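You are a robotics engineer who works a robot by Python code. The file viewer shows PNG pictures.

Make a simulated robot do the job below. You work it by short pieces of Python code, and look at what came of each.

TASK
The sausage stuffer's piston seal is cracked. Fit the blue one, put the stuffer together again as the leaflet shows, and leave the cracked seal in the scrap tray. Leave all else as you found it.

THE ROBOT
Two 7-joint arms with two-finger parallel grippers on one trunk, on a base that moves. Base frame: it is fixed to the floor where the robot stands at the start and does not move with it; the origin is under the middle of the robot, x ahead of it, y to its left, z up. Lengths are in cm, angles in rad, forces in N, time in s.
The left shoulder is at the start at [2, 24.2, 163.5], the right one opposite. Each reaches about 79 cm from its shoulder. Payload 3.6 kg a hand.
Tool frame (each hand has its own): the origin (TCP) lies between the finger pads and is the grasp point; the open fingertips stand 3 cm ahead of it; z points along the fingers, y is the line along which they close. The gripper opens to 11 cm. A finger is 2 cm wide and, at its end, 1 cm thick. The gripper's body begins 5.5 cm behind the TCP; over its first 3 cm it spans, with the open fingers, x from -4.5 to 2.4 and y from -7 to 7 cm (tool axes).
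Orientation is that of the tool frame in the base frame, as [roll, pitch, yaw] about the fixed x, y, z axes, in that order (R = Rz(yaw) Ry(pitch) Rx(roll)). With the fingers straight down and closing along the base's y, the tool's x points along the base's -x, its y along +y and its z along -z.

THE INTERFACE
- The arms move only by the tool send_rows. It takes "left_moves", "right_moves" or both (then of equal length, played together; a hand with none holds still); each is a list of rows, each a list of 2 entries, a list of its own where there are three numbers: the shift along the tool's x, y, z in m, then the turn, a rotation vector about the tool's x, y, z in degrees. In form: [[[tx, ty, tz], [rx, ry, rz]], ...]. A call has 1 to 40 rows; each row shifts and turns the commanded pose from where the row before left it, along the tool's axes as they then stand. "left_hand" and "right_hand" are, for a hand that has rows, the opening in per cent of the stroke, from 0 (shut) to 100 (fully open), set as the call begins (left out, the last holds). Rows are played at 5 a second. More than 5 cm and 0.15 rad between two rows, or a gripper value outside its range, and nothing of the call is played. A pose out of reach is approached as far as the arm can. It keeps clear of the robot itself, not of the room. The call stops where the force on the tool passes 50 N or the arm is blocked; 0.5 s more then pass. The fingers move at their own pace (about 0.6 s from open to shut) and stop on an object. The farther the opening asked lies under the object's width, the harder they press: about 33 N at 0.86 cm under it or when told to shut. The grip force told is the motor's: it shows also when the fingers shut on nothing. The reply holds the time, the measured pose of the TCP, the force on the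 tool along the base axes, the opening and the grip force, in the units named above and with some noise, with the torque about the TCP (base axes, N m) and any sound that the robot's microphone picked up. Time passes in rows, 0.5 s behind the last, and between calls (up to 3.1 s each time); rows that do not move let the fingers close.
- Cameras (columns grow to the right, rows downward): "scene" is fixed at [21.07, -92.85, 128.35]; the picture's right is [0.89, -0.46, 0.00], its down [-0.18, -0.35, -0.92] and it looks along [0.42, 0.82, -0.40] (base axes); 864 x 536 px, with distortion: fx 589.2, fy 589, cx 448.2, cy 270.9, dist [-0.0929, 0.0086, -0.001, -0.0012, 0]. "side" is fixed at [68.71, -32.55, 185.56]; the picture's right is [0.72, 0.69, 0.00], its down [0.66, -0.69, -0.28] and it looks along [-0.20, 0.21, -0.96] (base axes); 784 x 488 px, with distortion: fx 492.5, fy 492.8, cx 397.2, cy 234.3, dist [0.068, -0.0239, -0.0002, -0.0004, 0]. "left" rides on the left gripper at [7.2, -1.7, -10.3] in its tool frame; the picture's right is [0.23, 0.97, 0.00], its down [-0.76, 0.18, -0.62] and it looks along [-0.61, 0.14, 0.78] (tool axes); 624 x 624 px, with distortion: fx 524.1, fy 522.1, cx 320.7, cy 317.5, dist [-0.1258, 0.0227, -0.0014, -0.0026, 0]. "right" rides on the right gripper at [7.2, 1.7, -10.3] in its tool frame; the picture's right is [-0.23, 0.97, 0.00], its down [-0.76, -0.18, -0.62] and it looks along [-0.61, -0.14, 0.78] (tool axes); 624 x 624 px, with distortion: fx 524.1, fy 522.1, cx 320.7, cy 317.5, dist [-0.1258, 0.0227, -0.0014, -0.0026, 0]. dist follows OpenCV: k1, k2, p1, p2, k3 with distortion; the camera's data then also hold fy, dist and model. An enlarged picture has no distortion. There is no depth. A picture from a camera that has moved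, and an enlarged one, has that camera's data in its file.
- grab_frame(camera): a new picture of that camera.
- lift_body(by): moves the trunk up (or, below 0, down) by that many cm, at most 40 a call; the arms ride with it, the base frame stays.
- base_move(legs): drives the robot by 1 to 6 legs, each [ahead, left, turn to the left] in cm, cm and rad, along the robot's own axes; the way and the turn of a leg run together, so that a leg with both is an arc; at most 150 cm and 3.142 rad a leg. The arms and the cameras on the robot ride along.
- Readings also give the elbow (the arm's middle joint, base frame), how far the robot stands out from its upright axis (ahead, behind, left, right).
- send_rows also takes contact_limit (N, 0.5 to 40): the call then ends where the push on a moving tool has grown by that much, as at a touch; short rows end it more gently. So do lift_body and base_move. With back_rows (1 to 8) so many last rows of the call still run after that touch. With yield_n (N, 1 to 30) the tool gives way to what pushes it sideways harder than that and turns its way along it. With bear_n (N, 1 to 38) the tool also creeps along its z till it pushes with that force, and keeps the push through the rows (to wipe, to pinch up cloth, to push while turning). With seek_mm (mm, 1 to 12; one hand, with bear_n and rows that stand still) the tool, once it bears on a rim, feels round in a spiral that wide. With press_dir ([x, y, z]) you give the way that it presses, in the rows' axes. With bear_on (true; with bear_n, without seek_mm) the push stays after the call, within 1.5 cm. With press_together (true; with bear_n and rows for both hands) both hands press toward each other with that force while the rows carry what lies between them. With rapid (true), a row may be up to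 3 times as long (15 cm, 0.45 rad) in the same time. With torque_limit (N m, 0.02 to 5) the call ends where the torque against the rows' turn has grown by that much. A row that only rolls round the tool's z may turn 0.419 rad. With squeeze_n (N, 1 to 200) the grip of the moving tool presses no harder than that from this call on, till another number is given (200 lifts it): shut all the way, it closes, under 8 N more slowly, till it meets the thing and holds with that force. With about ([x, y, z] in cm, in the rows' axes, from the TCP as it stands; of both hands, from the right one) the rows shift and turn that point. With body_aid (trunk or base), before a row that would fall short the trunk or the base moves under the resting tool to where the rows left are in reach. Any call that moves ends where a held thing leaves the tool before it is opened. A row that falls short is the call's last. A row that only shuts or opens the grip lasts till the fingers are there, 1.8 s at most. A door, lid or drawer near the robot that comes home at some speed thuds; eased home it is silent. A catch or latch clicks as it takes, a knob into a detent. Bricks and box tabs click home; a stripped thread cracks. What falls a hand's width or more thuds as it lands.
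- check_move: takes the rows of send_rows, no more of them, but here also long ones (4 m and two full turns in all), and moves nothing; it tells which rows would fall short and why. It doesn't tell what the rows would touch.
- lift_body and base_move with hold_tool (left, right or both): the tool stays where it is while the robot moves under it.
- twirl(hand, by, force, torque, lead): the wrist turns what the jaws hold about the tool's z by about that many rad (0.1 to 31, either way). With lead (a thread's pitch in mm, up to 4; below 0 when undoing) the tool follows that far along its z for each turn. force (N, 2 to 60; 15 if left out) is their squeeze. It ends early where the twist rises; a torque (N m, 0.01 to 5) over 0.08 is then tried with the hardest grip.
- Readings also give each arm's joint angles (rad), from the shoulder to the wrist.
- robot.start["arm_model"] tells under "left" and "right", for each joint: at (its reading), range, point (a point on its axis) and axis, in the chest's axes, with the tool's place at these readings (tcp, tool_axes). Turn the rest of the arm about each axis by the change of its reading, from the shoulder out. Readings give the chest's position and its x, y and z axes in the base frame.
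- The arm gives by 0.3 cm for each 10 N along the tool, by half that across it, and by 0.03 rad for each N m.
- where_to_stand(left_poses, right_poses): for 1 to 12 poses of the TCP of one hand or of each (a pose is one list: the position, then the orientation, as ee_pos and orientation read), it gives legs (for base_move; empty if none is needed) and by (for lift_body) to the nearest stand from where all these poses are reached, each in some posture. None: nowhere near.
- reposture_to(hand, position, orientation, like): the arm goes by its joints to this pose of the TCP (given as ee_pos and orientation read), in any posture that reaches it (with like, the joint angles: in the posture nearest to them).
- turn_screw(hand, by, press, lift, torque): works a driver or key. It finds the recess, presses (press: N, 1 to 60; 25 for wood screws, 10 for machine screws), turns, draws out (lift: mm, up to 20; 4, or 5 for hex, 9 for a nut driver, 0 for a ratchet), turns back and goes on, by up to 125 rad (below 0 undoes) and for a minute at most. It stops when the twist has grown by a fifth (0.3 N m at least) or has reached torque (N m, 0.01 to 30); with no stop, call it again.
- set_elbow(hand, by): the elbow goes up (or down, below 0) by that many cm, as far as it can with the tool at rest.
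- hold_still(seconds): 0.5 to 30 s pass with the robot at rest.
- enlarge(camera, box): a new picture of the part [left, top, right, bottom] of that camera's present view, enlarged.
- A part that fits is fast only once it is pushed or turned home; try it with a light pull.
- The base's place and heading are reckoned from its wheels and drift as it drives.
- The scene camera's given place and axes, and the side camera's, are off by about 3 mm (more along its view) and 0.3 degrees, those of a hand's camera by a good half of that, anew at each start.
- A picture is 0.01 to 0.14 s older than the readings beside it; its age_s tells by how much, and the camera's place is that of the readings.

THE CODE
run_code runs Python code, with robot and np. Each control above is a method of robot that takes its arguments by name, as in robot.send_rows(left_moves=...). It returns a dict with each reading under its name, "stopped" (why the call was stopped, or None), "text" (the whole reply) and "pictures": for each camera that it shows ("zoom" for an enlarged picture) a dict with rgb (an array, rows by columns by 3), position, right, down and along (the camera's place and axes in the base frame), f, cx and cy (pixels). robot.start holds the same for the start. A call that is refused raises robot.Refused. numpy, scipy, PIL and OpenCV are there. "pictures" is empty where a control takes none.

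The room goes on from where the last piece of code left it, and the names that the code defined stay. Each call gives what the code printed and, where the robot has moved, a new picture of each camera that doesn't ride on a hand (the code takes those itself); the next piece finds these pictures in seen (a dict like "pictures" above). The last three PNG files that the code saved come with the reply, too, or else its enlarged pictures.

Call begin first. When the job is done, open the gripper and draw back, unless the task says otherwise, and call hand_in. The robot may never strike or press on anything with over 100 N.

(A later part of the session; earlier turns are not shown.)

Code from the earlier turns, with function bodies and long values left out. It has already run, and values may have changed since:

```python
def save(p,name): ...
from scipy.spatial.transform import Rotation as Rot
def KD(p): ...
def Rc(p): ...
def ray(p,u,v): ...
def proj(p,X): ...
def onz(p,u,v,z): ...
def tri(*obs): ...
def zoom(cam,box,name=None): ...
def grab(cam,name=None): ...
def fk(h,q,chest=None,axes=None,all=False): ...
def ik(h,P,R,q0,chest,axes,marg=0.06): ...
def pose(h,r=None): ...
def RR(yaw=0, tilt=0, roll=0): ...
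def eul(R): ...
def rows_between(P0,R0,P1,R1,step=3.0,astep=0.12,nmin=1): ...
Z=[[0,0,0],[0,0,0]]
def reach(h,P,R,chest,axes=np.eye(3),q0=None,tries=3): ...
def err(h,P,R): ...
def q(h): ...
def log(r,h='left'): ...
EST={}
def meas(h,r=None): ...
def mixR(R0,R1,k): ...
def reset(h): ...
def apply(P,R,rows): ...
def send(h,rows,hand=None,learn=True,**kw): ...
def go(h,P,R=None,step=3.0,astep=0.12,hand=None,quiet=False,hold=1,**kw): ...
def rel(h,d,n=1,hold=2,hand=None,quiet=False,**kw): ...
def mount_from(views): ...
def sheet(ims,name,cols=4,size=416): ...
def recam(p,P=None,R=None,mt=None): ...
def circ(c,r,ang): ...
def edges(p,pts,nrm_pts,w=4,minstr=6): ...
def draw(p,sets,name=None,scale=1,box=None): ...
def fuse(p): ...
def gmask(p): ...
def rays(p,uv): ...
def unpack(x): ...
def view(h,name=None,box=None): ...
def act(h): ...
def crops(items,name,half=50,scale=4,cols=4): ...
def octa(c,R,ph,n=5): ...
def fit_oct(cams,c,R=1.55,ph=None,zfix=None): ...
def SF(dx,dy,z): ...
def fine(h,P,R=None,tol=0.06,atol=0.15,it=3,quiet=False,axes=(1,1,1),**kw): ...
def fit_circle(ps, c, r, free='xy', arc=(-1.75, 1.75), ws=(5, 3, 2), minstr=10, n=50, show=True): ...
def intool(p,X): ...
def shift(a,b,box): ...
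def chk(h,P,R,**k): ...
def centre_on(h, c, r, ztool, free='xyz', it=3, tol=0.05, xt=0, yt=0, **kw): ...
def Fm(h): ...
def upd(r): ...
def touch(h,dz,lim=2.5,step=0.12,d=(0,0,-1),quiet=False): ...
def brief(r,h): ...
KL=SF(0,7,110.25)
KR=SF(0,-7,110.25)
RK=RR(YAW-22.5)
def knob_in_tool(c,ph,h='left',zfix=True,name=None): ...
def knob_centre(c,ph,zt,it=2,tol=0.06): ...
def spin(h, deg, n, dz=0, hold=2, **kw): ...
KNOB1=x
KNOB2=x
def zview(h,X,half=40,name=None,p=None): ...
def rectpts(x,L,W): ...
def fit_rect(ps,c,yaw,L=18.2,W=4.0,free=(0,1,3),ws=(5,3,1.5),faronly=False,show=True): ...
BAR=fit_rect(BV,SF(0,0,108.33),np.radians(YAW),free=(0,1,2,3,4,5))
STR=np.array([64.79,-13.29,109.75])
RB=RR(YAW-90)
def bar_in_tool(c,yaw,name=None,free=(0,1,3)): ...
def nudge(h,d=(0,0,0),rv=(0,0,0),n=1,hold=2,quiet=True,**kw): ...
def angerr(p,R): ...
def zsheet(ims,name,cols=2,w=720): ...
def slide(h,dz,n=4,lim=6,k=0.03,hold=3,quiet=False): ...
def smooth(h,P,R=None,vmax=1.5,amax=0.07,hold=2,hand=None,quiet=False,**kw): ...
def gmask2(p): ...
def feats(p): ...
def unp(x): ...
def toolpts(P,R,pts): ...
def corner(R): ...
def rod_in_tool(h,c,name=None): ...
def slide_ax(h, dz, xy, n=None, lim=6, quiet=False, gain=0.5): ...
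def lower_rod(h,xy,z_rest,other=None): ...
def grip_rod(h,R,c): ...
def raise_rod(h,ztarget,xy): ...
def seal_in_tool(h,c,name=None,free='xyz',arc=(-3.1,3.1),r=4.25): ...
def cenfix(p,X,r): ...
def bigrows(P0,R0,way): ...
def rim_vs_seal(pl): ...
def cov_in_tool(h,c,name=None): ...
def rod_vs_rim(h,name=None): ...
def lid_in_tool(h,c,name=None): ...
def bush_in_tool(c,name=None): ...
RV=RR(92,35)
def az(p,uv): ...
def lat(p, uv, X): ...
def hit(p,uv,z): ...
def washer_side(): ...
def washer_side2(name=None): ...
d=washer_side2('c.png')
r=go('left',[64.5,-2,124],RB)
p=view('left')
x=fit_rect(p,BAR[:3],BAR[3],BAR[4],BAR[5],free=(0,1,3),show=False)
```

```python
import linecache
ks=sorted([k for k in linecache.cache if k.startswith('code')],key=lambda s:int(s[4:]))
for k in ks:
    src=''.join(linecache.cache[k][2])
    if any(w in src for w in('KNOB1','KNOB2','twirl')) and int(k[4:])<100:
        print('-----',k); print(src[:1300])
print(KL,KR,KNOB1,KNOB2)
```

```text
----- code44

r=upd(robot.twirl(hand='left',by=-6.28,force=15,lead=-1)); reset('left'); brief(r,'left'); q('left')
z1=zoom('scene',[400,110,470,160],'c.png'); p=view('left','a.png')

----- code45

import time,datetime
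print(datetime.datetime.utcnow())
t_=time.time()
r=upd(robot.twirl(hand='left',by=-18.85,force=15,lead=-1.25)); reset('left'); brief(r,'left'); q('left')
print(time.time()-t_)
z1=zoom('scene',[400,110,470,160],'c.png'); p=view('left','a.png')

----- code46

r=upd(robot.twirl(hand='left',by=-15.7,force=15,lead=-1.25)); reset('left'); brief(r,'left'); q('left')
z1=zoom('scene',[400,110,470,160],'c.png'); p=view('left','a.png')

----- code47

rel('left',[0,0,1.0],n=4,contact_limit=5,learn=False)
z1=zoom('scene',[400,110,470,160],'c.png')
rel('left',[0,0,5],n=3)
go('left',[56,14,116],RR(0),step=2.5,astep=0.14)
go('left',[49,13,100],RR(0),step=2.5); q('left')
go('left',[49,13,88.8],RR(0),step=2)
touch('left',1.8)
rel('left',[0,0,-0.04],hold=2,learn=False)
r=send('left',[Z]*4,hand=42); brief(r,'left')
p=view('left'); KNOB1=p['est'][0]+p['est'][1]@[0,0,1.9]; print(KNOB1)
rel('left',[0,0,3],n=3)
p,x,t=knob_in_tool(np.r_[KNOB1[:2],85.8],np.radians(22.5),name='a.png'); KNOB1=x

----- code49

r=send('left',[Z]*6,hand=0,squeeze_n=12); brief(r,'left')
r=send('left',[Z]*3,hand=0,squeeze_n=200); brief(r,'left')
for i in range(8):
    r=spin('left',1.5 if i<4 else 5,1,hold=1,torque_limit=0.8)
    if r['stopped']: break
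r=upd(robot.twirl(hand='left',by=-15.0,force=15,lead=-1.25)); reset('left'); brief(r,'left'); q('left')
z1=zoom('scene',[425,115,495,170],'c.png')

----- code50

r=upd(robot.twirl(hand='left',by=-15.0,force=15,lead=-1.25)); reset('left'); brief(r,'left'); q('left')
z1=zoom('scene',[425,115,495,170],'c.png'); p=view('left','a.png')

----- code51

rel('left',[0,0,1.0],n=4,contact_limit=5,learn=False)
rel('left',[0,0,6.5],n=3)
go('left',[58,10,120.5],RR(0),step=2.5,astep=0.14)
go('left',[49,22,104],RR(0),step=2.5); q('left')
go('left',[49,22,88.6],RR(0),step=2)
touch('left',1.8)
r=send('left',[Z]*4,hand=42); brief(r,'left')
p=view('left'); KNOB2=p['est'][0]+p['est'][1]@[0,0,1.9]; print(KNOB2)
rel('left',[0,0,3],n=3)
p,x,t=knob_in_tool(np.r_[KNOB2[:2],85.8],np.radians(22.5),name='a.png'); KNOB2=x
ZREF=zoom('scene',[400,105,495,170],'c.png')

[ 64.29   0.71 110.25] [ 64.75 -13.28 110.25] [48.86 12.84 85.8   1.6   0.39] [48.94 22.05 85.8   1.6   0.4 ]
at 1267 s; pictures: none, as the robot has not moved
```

```python
r=go('left',[58,12,121],RR(0),hand=42,step=2.5)
r=go('left',[49,22,104],RR(0),step=2.5)
r=go('left',[48.94,22.05,90.5],RR(0),step=2); q('left')
p,x,t=knob_in_tool(KNOB2[:3],KNOB2[4])
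assert np.linalg.norm(x[:2]-KNOB2[:2])<0.5
r=smooth('left',[x[0],x[1],87.9],RR(0),vmax=0.8,contact_limit=4)
def knob_align(c,ph,zt=1.9,R=None,it=3):
    for k in range(it+1):
        p,x,t=knob_in_tool(c,ph); e=p['est'][1]@(t-[0,0,zt]); a=angerr(p,R); print('   ang',a)
        assert np.linalg.norm(e)<0.9
        if (np.linalg.norm(e[:2])<0.08 and abs(e[2])<0.12) or k==it: break
        a[2]=np.degrees(x[4])-22.5+a[2]
        nudge('left',e*0.8,a*(np.abs(a)>0.25)*0.8,n=2,contact_limit=4)
    return p,x,t
p,x,t=knob_align(KNOB2[:3],KNOB2[4],R=RR(0))
draw(p,[octa(x[:3],1.6,x[4])[0]],'a.png',1.5)
```

```text
L t=1271 P=[ 57.97  12.11 120.76] ang=[ 0.21  0.   -0.09] F=[-1.   0.3  0.3] T=[-0.01  0.02  0.02] w=4.6 gf=0.0
L t=1273 P=[ 48.69  21.88 103.79] ang=[ 0.21  0.   -0.09] F=[ 0.  -0.4  0.1] T=[-0.01 -0.01  0.  ] w=4.6 gf=0.1
L t=1275 P=[48.86 22.11 90.53] ang=[ 0.21  0.   -0.09] F=[ 0.2  0.7 -0.8] T=[-0.03  0.    0.  ] w=4.6 gf=0.1
left [ 1.27  0.8  -2.15  2.01  1.24 -1.17  1.8 ] elbow [44.49, 44.85, 126.68] chest [20.86, -0.02, 135.92] ["left joints allow a turn about the tool's z of: [4.887, -1.222]"]
  knob [48.94 22.08 85.8 ] 22.2 inl 22 22 tool [-0.13  0.02  4.69] tcp [48.82 22.05 90.49]
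L t=1277 P=[49.02 21.99 87.82] ang=[-0.32  0.17 -0.09] F=[-0.2  -0.06  0.19] T=[-0.02  0.   -0.02] w=4.6 gf=0.0
  knob [48.98 22.03 85.8 ] 22.7 inl 22 22 tool [0.05 0.02 2.02] tcp [49.03 22.02 87.82]
   ang [ 0.28 -0.21  0.04]
at 1277 s; pictures: scene, side, a.png
```

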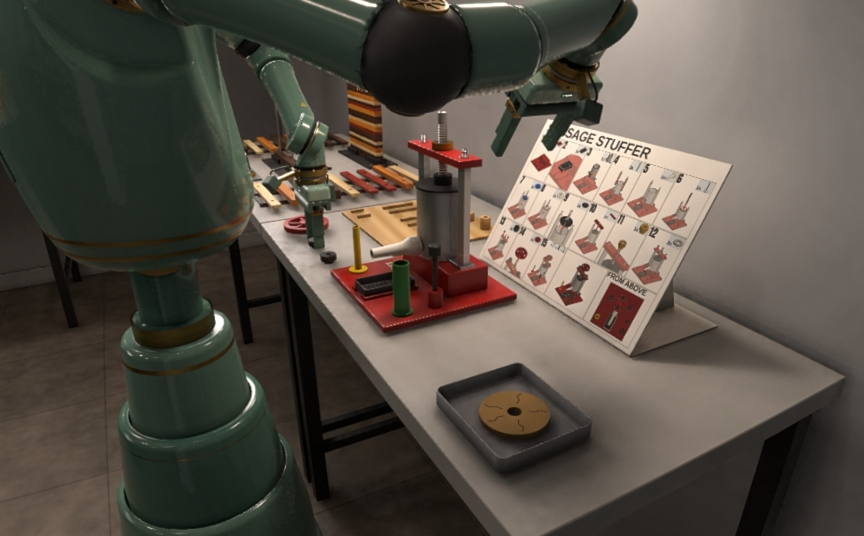

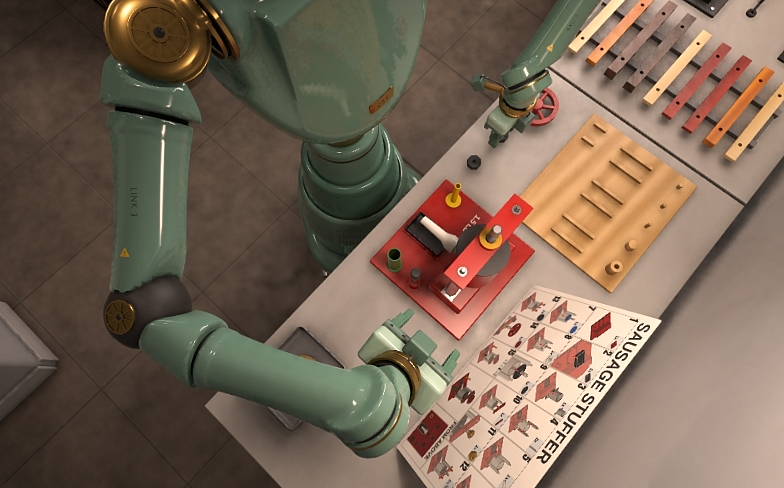

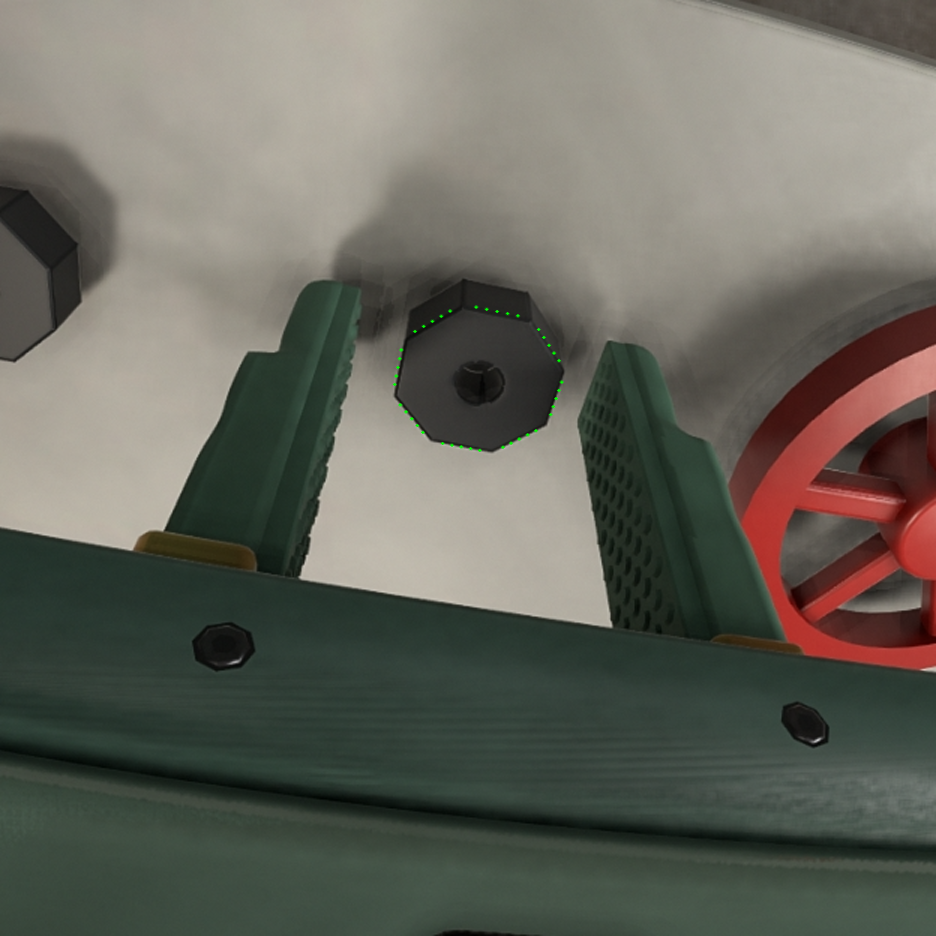

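```python
r=send('left',[Z]*7,hand=0,squeeze_n=10); brief(r,'left')
r=send('left',[Z]*3,hand=0,squeeze_n=200); brief(r,'left')
p,x,t=knob_in_tool(x[:3],x[4]); KT=t.copy(); RG=p['est'][1].copy()
r=rel('left',[0,0,3],n=4,contact_limit=6,learn=False)
r=go('left',[49,22,104],RR(0),step=2.5)
r=go('left',[58,10,121],RR(0),step=2.5)
r=go('left',[64.8,-13.3,120.5],RR(0),step=2.5); brief(r,'right')
r=smooth('left',[64.8,-13.3,114.8],RR(0),vmax=1,contact_limit=4); q('left')
P,R=act('left'); p,x,t=knob_in_tool(P+R@KT,np.radians(22.5),name='c.png'); print(angerr(p,RR(0)))
pz=zview('right',STR+[0,0,0.8],56,'a.png')
z1=zoom('scene',[435,125,495,170],'b.png')
```

```text
L t=1280 P=[49.02 22.   87.85] ang=[-0.32  0.06 -0.09] F=[0.07 0.11 0.68] T=[ 0.01 -0.02 -0.03] w=2.91 gf=10.1
L t=1280 P=[48.99 22.04 87.85] ang=[-0.32  0.06 -0.09] F=[0.22 0.16 0.88] T=[ 0.05  0.02 -0.01] w=2.87 gf=31.3
  knob [48.97 22.02 85.8 ] 22.4 inl 19 19 tool [ 0.01 -0.04  2.03] tcp [48.99 22.07 87.83]
L t=1282 P=[48.81 22.05 90.84] ang=[-0.32  0.06  0.03] F=[-0.41 -0.01  0.23] T=[ 0.01 -0.01 -0.05] w=2.87 gf=31.1
L t=1284 P=[ 48.99  21.91 103.94] ang=[-0.32  0.06 -0.09] F=[-0.1 -0.2 -0.2] T=[ 0.01  0.03 -0.02] w=2.87 gf=31.8
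L t=1286 P=[ 58.     9.94 121.09] ang=[-0.21  0.06 -0.09] F=[ 0.4 -0.1  0.3] T=[ 0.   -0.01  0.04] w=2.87 gf=31.1
L t=1289 P=[ 64.88 -13.04 120.85] ang=[-0.32  0.   -0.03] F=[ 0.6  0.1 -0.9] T=[-0.02  0.01 -0.01] w=2.87 gf=32.1
R t=1289 P=[ 67.98 -26.04 113.93] ang=[  0.26 -35.07  91.94] F=[ 0.2 -0.3 -0.3] T=[-0.03  0.    0.01] w=7.69 gf=0.0
L t=1292 P=[ 64.74 -13.39 114.86] ang=[-0.32  0.   -0.03] F=[ 0.05 -0.05 -0.24] T=[ 0.02  0.02 -0.01] w=2.87 gf=31.2
left [ 1.73 -0.29 -1.86  0.95  2.35 -1.65  1.69] elbow [51.57, 12.02, 138.38] chest [20.79, -0.02, 135.86] ["left joints allow a turn about the tool's z of: [4.887, -1.571]"]
  knob [ 64.77 -13.38 112.79] 22.9 inl 19 19 tool [ 0.01 -0.04  2.03] tcp [ 64.77 -13.33 114.82]
[0.29 0.05 0.06]
at 1292 s; pictures: scene, side, c.png, a.png, b.png
```

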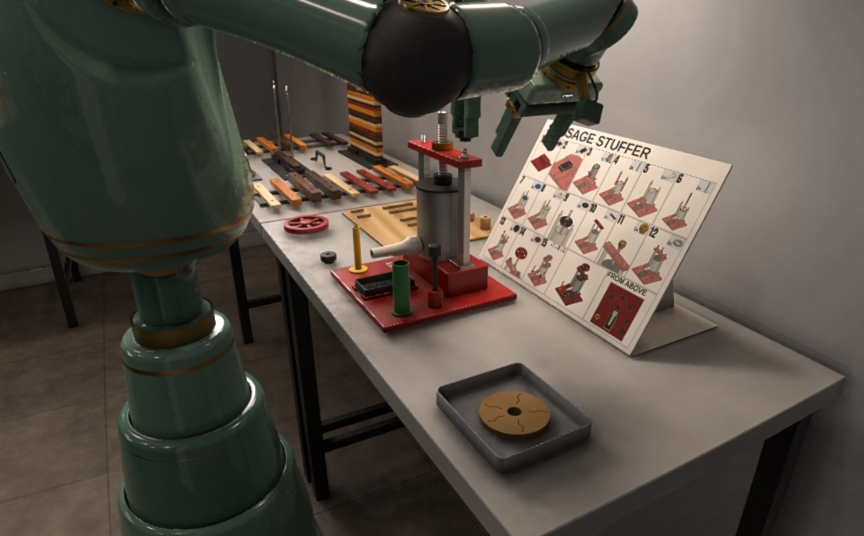

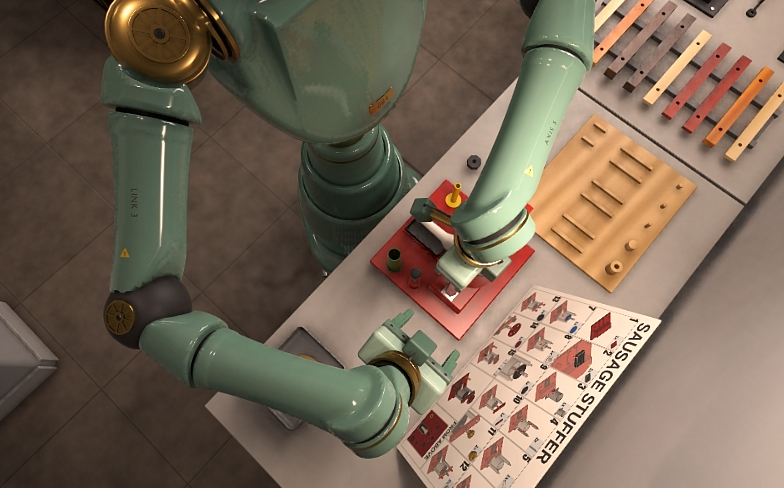

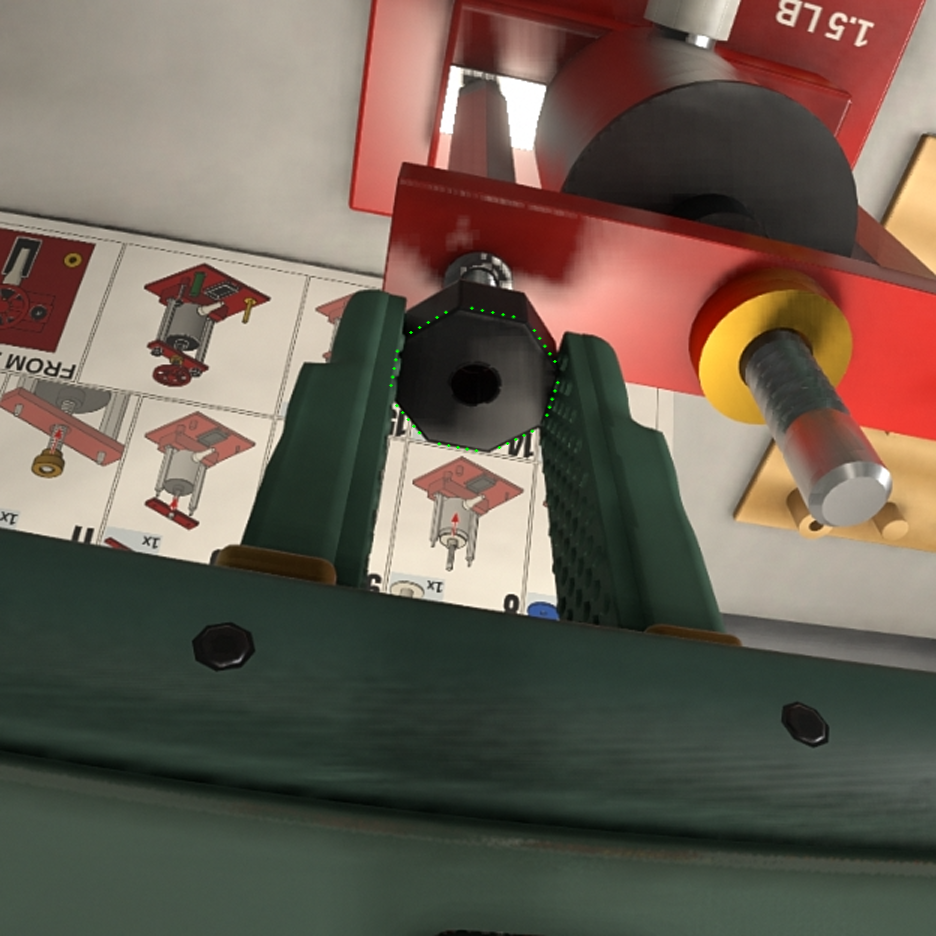

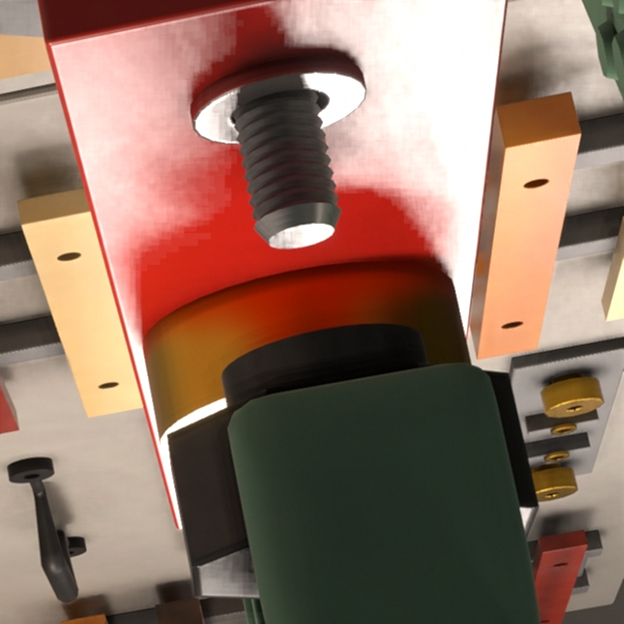

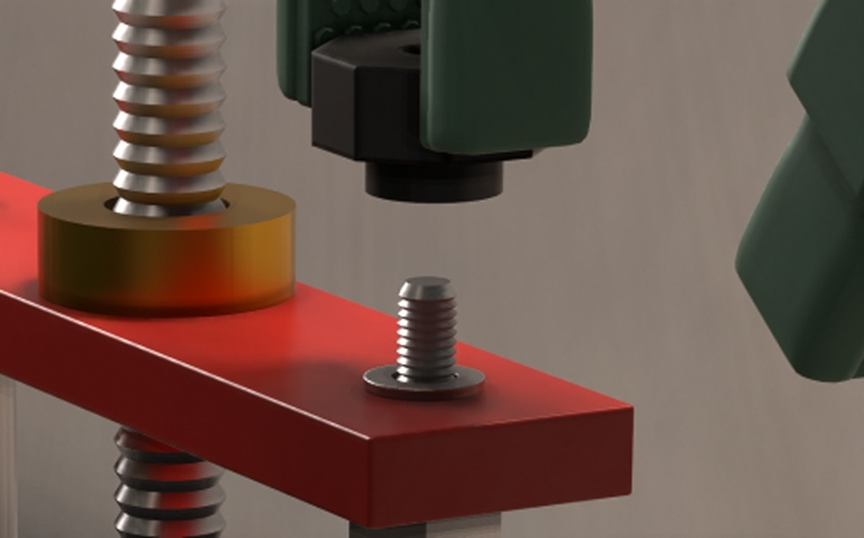

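```python
a1,n1=lat(pz,(324,364),STR); s1,_=lat(pz,(302,235),STR)
a2,n2=lat(z1,(434.3,190),STR); s2,_=lat(z1,(427.3,281),STR)
d=np.linalg.solve(np.array([n1,n2]),[a1-s1,a2-s2]); print(a1-s1,a2-s2,d)
r=rel('left',[-0.8*d[0],-0.8*d[1],-0.85],n=5,hold=3,contact_limit=3,learn=False); print(act('left')[0])
pz=zview('right',STR+[0,0,0.3],50,'a.png')
z1=zoom('scene',[435,125,495,170],'b.png')
```

```text
-0.03463396079413397 -0.07786984750608378 [ 0.04 -0.09]
L t=1294 P=[ 64.71 -13.27 114.08] ang=[-0.21  0.   -0.03] F=[ 0.34  0.01 -0.54] T=[0.03 0.01 0.02] w=2.87 gf=31.2
[ 64.67 -13.19 114.04]
at 1294 s; pictures: scene, side, a.png, b.png
```

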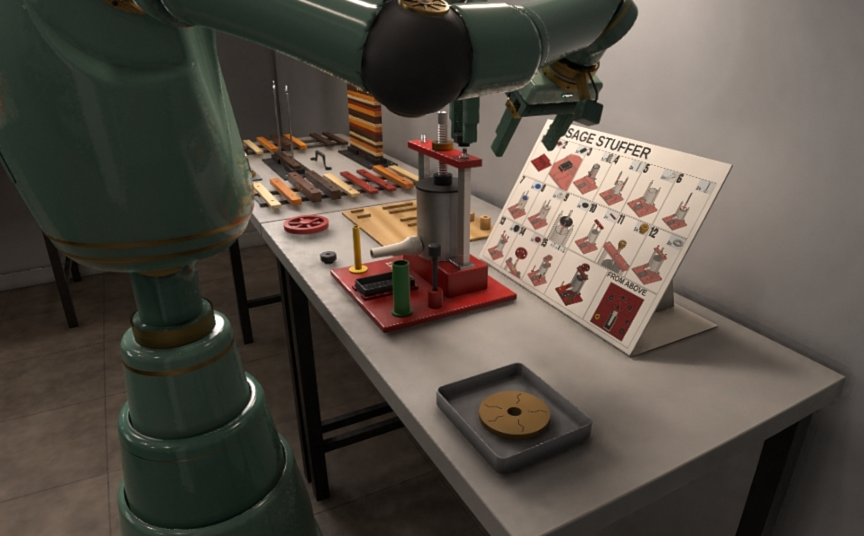

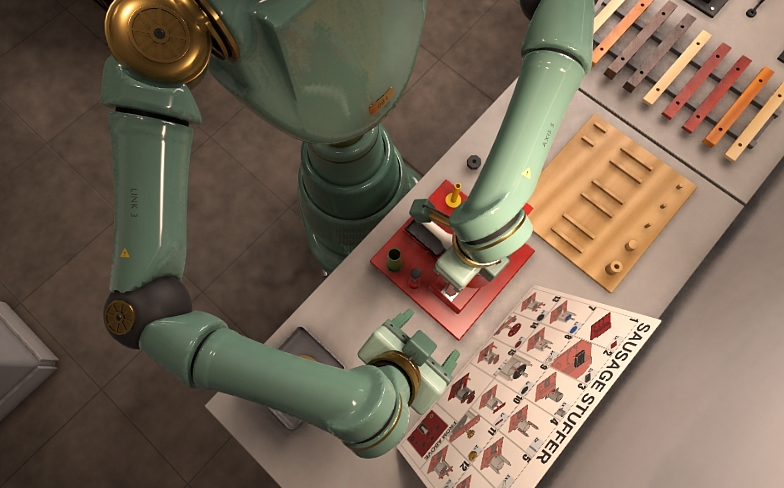

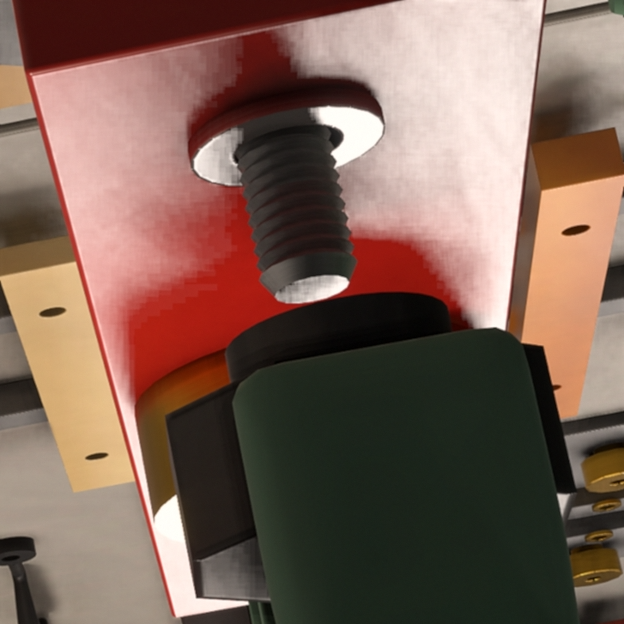

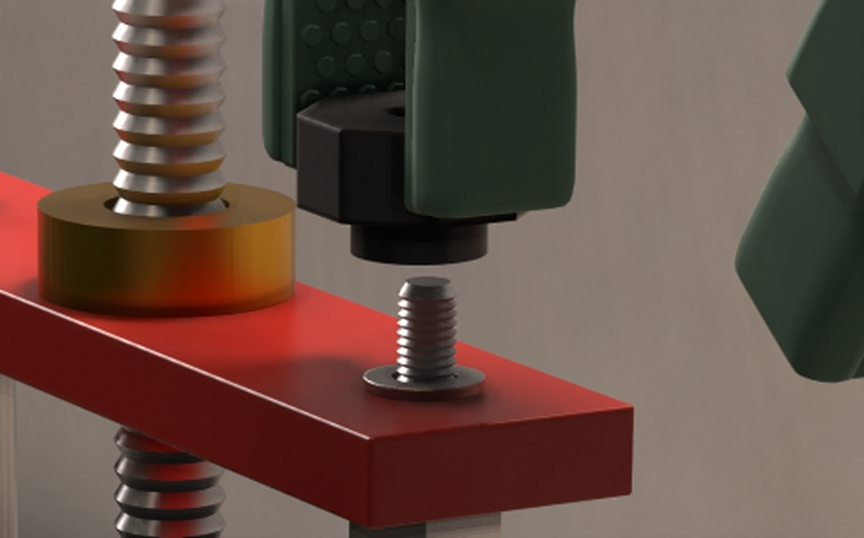

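```python
a1,n1=lat(pz,(337,335),STR); s1,_=lat(pz,(313,288),STR)
a2,n2=lat(z1,(419.3,252),STR); s2,_=lat(z1,(427.3,281),STR)
d=np.linalg.solve(np.array([n1,n2]),[a1-s1,a2-s2]); print(a1-s1,a2-s2,d)
r=rel('left',[-0.65*d[0],-0.65*d[1],-0.15],n=2,hold=3,contact_limit=3,learn=False); print(act('left')[0])
z1=zoom('scene',[435,125,495,170],'c.png')
ok=touch('left',1.6,lim=3,step=0.08); P,R=act('left'); print(P,'knob top',(P+R@KT)[2])
pz=zview('right',STR+[0,0,0.3],50,'a.png')
z1=zoom('scene',[435,125,495,170],'b.png')
```

```text
0.11106354776379335 0.10861248204582893 [-0.11  0.02]
L t=1295 P=[ 64.78 -13.06 113.89] ang=[-0.32  0.   -0.03] F=[ 0.1  -0.12  0.09] T=[ 0.02 -0.01  0.01] w=2.87 gf=31.0
[ 64.74 -13.1  113.82]
L t=1299 P=[ 64.75 -13.23 112.98] ang=[-0.21  0.11 -0.03] F=[-1.2  1.2  1.2] T=[0.06 0.11 0.  ] w=2.87 gf=31.4 STOP stopped in row 15 (left hand): the force on the tool changed by as much as 
touch L t=1300 P=[ 64.75 -13.22 112.98] ang=[-0.15  0.11 -0.03] F=[-1.32 -0.18  1.4 ] T=[0.03 0.14 0.02] w=2.87 gf=32.1
[ 64.73 -13.22 112.93] knob top 110.89939850084657
at 1299 s; pictures: scene, side, c.png, a.png, b.png
```

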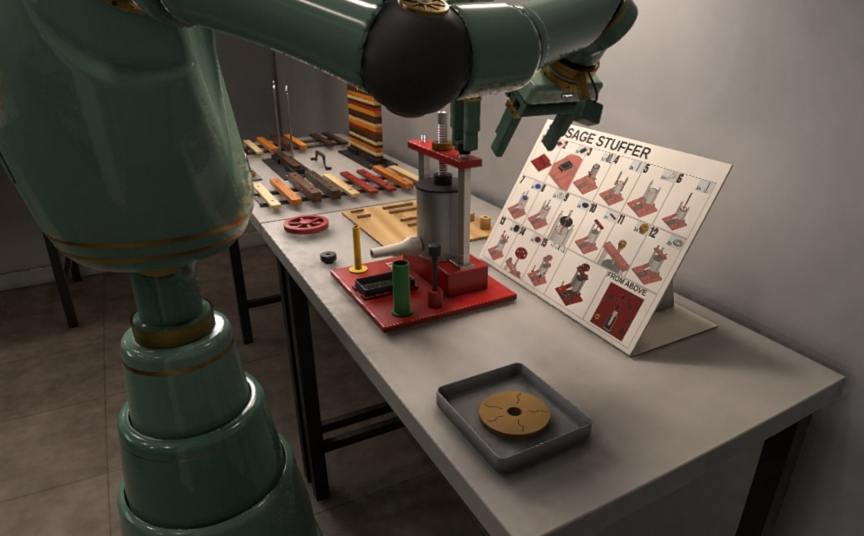

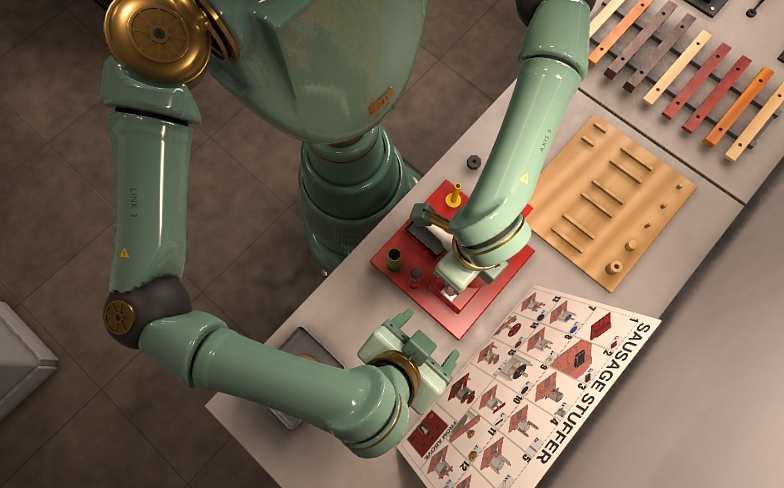

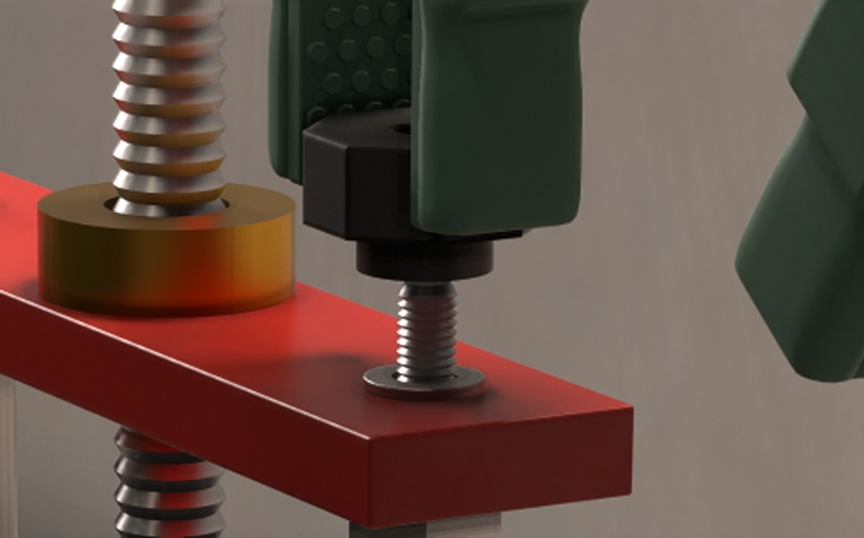

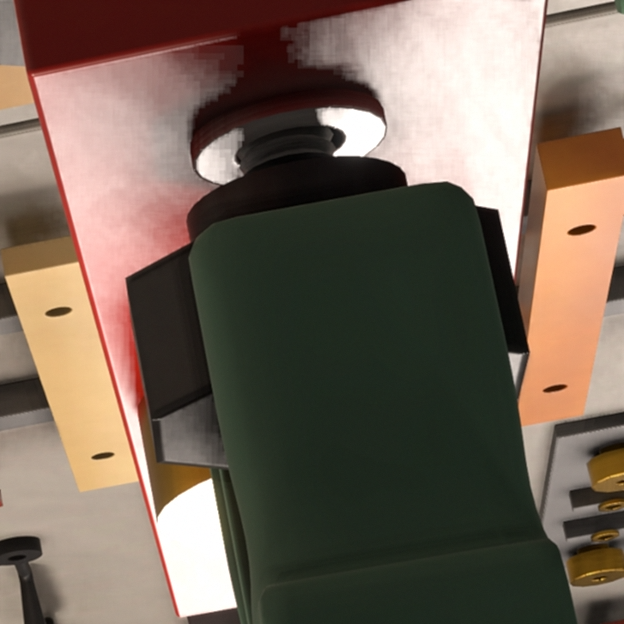

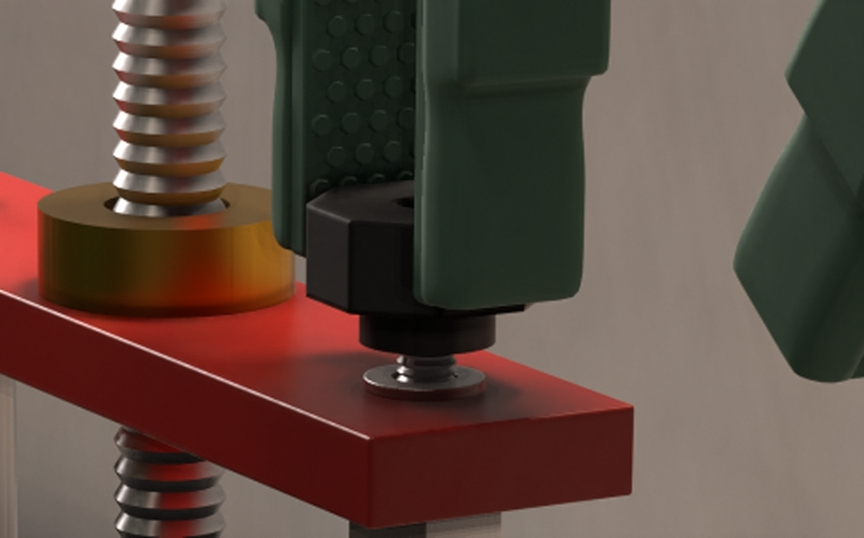

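```python
r=go('right',[66,-38,119],RV,step=2)
r=go('right',[57.5,-48,118],RR(0),step=3); brief(r,'left')
r=rel('left',[-0.06,0,0],hold=3,learn=False)
z0=zoom('scene',[435,125,495,170],'a.png')
r=upd(robot.twirl(hand='left',by=6.28,force=15,lead=1.25)); reset('left'); brief(r,'left'); q('left')
z1=zoom('scene',[435,125,495,170],'b.png'); p=view('left','c.png')
```

```text
R t=1302 P=[ 66.17 -38.06 119.  ] ang=[  0.26 -35.07  91.94] F=[0.2 0.  0.7] T=[-0.03  0.02  0.02] w=7.69 gf=0.0
R t=1306 P=[ 57.43 -48.09 118.02] ang=[ 0.09  0.23 -0.15] F=[ 0.7  0.3 -0.2] T=[-0.03  0.    0.02] w=7.69 gf=0.1
L t=1306 P=[ 64.75 -13.22 112.98] ang=[-0.21  0.11 -0.03] F=[-1.9 -0.9  1.7] T=[-0.03  0.13  0.01] w=2.87 gf=30.6
L t=1306 P=[ 64.75 -13.22 112.98] ang=[-0.15  0.06 -0.03] F=[-2.07  0.06 -1.74] T=[0.02 0.08 0.02] w=2.87 gf=31.9
L t=1324 P=[ 64.75 -13.42 112.76] ang=[  -0.03   -0.06 -179.83] F=[ 0.2   0.1  -0.56] T=[ 0.03 -0.03 -0.01] w=4.52 gf=0.0
    fingers rolled: 6.283 | strokes: 3
left [ 1.34 -0.3  -1.26  0.93  1.86 -2.12 -1.25] elbow [50.98, 12.0, 129.31] chest [20.75, -0.21, 135.86] []
at 1324 s; pictures: scene, side, a.png, b.png, c.png
```

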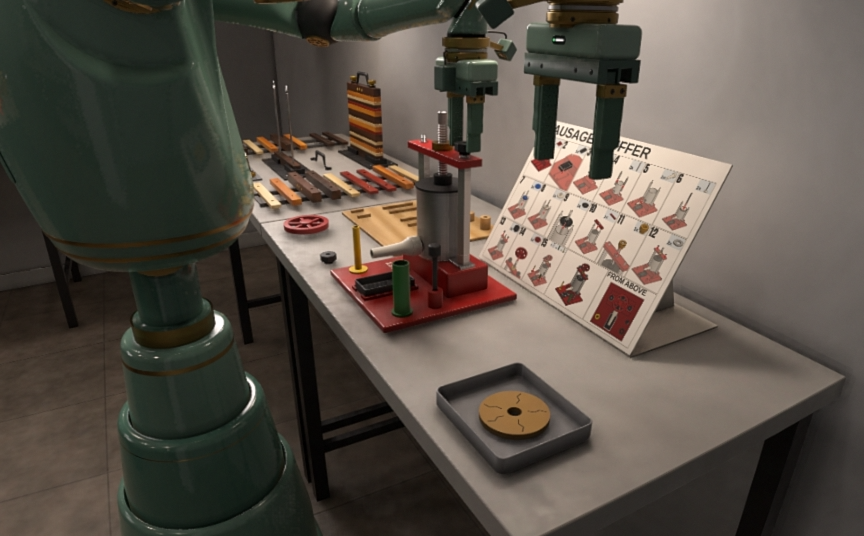

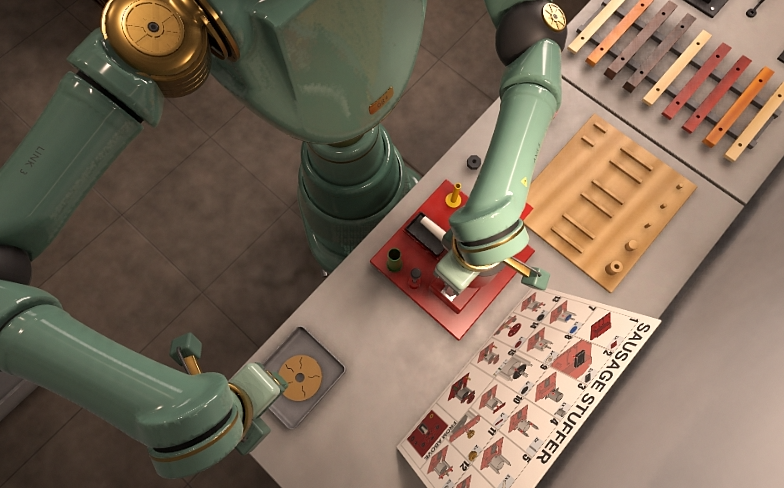

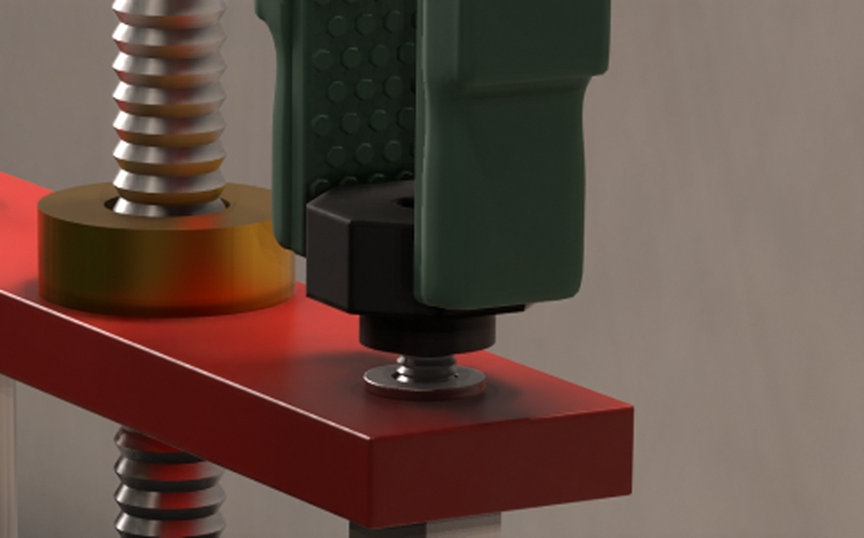

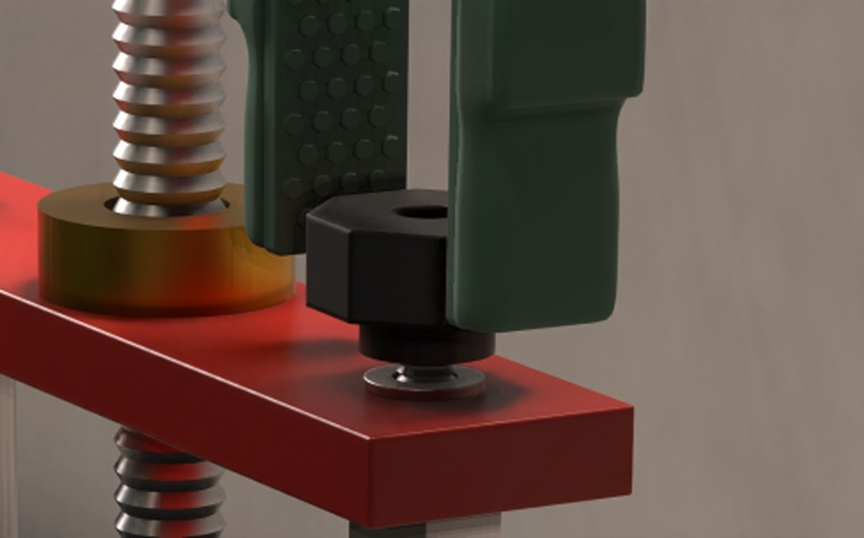

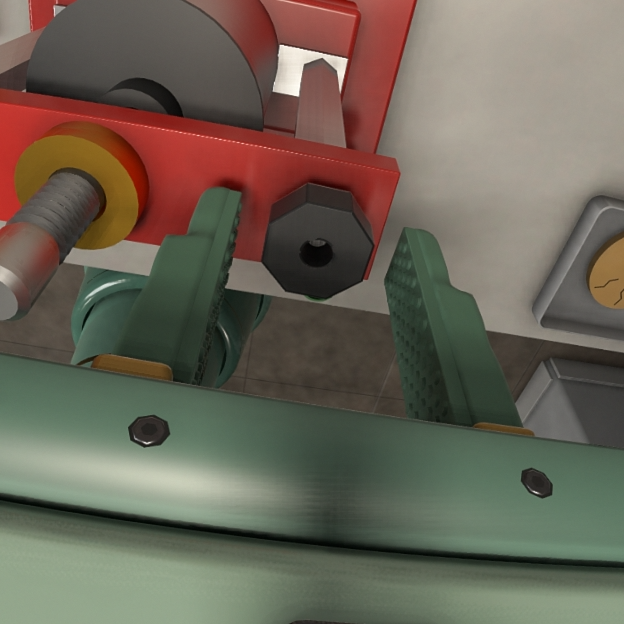

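```python
p,x,t=knob_in_tool(np.r_[KR[:2],110.72],np.radians(22.5))
e=p['est'][1]@(t-[0,0,1.95]); print(e); assert np.linalg.norm(e)<0.5
nudge('left',e*0.8,n=1,hold=2)
p,x,t=knob_in_tool(np.r_[KR[:2],110.72],np.radians(22.5))
r=upd(robot.twirl(hand='left',by=15.7,force=15,lead=1.25)); reset('left'); brief(r,'left'); q('left')
z1=zoom('scene',[435,125,495,170],'b.png'); p=view('left','c.png')
```

```text
knob [ 64.84 -13.34 110.72] 22.5 inl 20 20 tool [ 0.1  -0.04  2.04] tcp [ 64.75 -13.38 112.76]
[ 0.1   0.04 -0.09]
  knob [ 64.74 -13.28 110.72] 22.8 inl 12 12 tool [-0.07 -0.1   1.95] tcp [ 64.81 -13.38 112.67]
L t=1382 P=[ 64.65 -13.36 112.54] ang=[ -0.95  -0.17 179.89] F=[ 0.25 -0.05 -0.44] T=[ 0.02  0.   -0.01] w=4.52 gf=0.1
    fingers rolled: 15.708 | strokes: 6
left [ 1.26 -0.35 -1.11  0.9   1.75 -2.26 -1.22] elbow [49.5, 10.92, 127.22] chest [20.75, -0.22, 135.86] []
at 1382 s; pictures: scene, side, b.png, c.png
```

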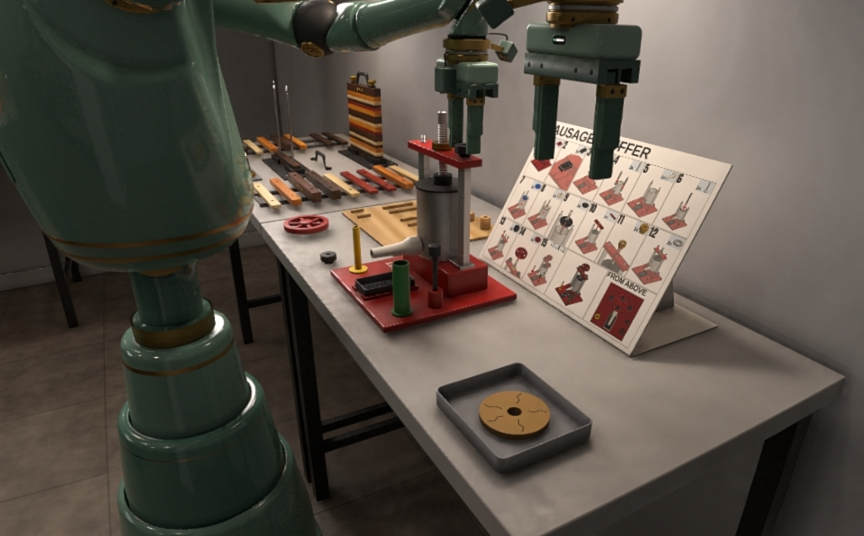

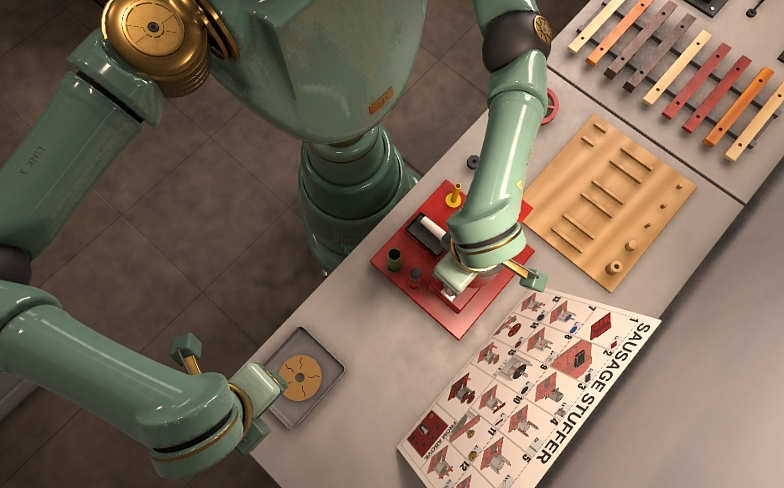

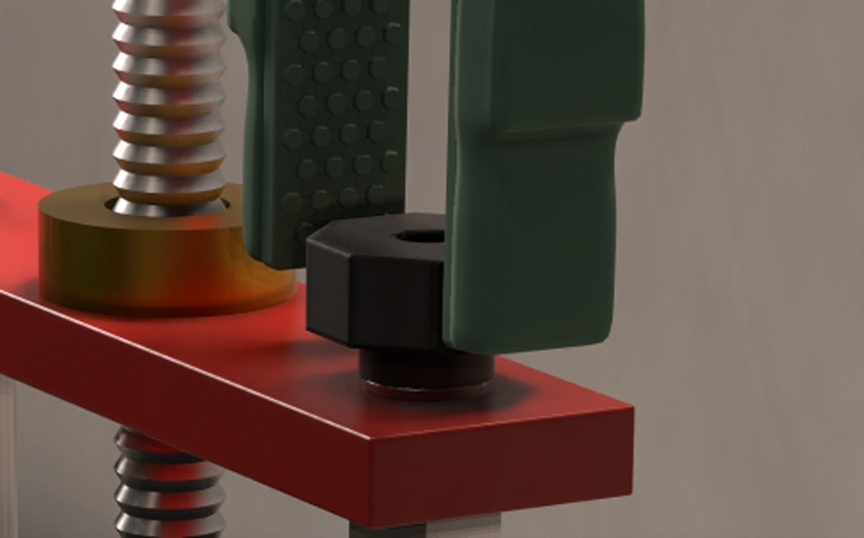

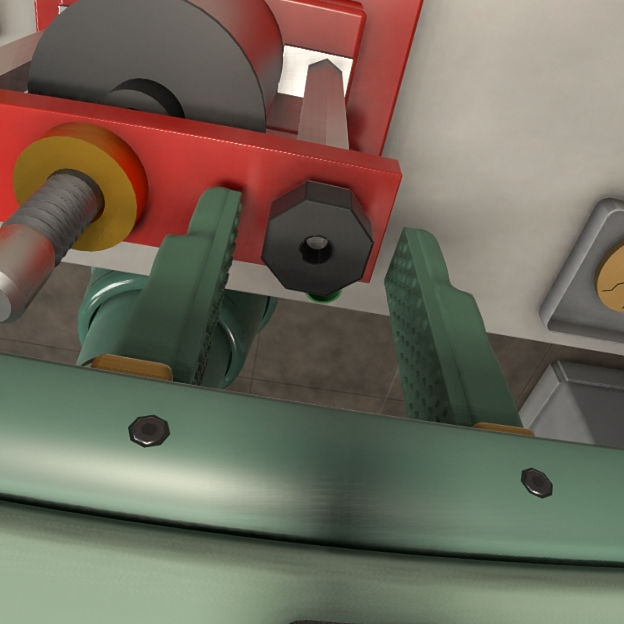

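```python
P=EST['left']['P']
r=go('left',[64.78,-13.3,112.45],RR(-90),astep=0.14)
r=go('left',[64.78,-13.3,112.35],RR(0),astep=0.14); q('left')
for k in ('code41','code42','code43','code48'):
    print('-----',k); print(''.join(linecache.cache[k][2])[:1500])
print(np.degrees(Rot.from_matrix(RK@RR().T).as_rotvec()))
p,x,t=knob_align(np.r_[KR[:2],110.4],np.radians(22.5),R=RR(0),zt=1.9)
```

```text
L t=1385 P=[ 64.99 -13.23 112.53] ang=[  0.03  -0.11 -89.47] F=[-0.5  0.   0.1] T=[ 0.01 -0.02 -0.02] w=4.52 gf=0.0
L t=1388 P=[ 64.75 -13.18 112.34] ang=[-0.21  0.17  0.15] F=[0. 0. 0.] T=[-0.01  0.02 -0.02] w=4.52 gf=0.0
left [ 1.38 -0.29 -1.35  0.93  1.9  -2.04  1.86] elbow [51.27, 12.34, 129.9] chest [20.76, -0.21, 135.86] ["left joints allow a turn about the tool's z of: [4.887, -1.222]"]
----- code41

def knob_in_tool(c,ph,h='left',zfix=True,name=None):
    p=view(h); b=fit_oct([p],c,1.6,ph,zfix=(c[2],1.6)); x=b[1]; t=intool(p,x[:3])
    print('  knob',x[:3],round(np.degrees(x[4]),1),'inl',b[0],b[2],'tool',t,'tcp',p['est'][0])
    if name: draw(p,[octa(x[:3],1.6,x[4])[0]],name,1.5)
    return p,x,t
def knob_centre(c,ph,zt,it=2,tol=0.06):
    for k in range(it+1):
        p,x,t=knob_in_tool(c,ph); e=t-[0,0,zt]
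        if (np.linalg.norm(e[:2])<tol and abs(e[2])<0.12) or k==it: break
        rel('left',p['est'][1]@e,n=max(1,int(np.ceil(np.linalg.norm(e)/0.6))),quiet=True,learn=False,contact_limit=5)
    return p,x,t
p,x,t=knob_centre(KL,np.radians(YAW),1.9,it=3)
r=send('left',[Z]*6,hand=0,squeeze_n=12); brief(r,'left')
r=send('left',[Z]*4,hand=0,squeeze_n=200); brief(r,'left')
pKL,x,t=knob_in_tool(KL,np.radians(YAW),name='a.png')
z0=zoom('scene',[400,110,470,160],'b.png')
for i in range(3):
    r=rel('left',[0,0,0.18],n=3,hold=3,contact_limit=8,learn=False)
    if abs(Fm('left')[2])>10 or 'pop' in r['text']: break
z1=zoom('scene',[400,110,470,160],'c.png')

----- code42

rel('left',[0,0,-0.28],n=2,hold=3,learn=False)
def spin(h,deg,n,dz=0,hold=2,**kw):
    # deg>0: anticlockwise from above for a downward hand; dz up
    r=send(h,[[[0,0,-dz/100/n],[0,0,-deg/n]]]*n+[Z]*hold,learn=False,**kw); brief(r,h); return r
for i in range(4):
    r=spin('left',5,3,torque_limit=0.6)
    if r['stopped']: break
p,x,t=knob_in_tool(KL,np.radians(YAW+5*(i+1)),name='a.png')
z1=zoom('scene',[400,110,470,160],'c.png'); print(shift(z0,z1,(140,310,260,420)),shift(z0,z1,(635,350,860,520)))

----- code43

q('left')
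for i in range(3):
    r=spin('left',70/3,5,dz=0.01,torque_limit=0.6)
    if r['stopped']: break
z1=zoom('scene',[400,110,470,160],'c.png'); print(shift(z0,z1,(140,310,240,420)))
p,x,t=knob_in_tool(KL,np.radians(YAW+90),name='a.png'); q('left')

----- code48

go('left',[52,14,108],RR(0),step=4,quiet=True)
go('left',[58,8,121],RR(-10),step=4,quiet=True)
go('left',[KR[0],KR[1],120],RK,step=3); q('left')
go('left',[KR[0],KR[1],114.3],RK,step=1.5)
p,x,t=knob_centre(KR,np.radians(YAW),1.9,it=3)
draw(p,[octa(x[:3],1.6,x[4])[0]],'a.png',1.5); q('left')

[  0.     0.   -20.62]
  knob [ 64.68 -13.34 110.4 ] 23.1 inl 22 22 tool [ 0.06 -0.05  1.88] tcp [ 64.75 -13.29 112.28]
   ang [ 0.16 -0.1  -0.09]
at 1388 s; pictures: scene, side
```

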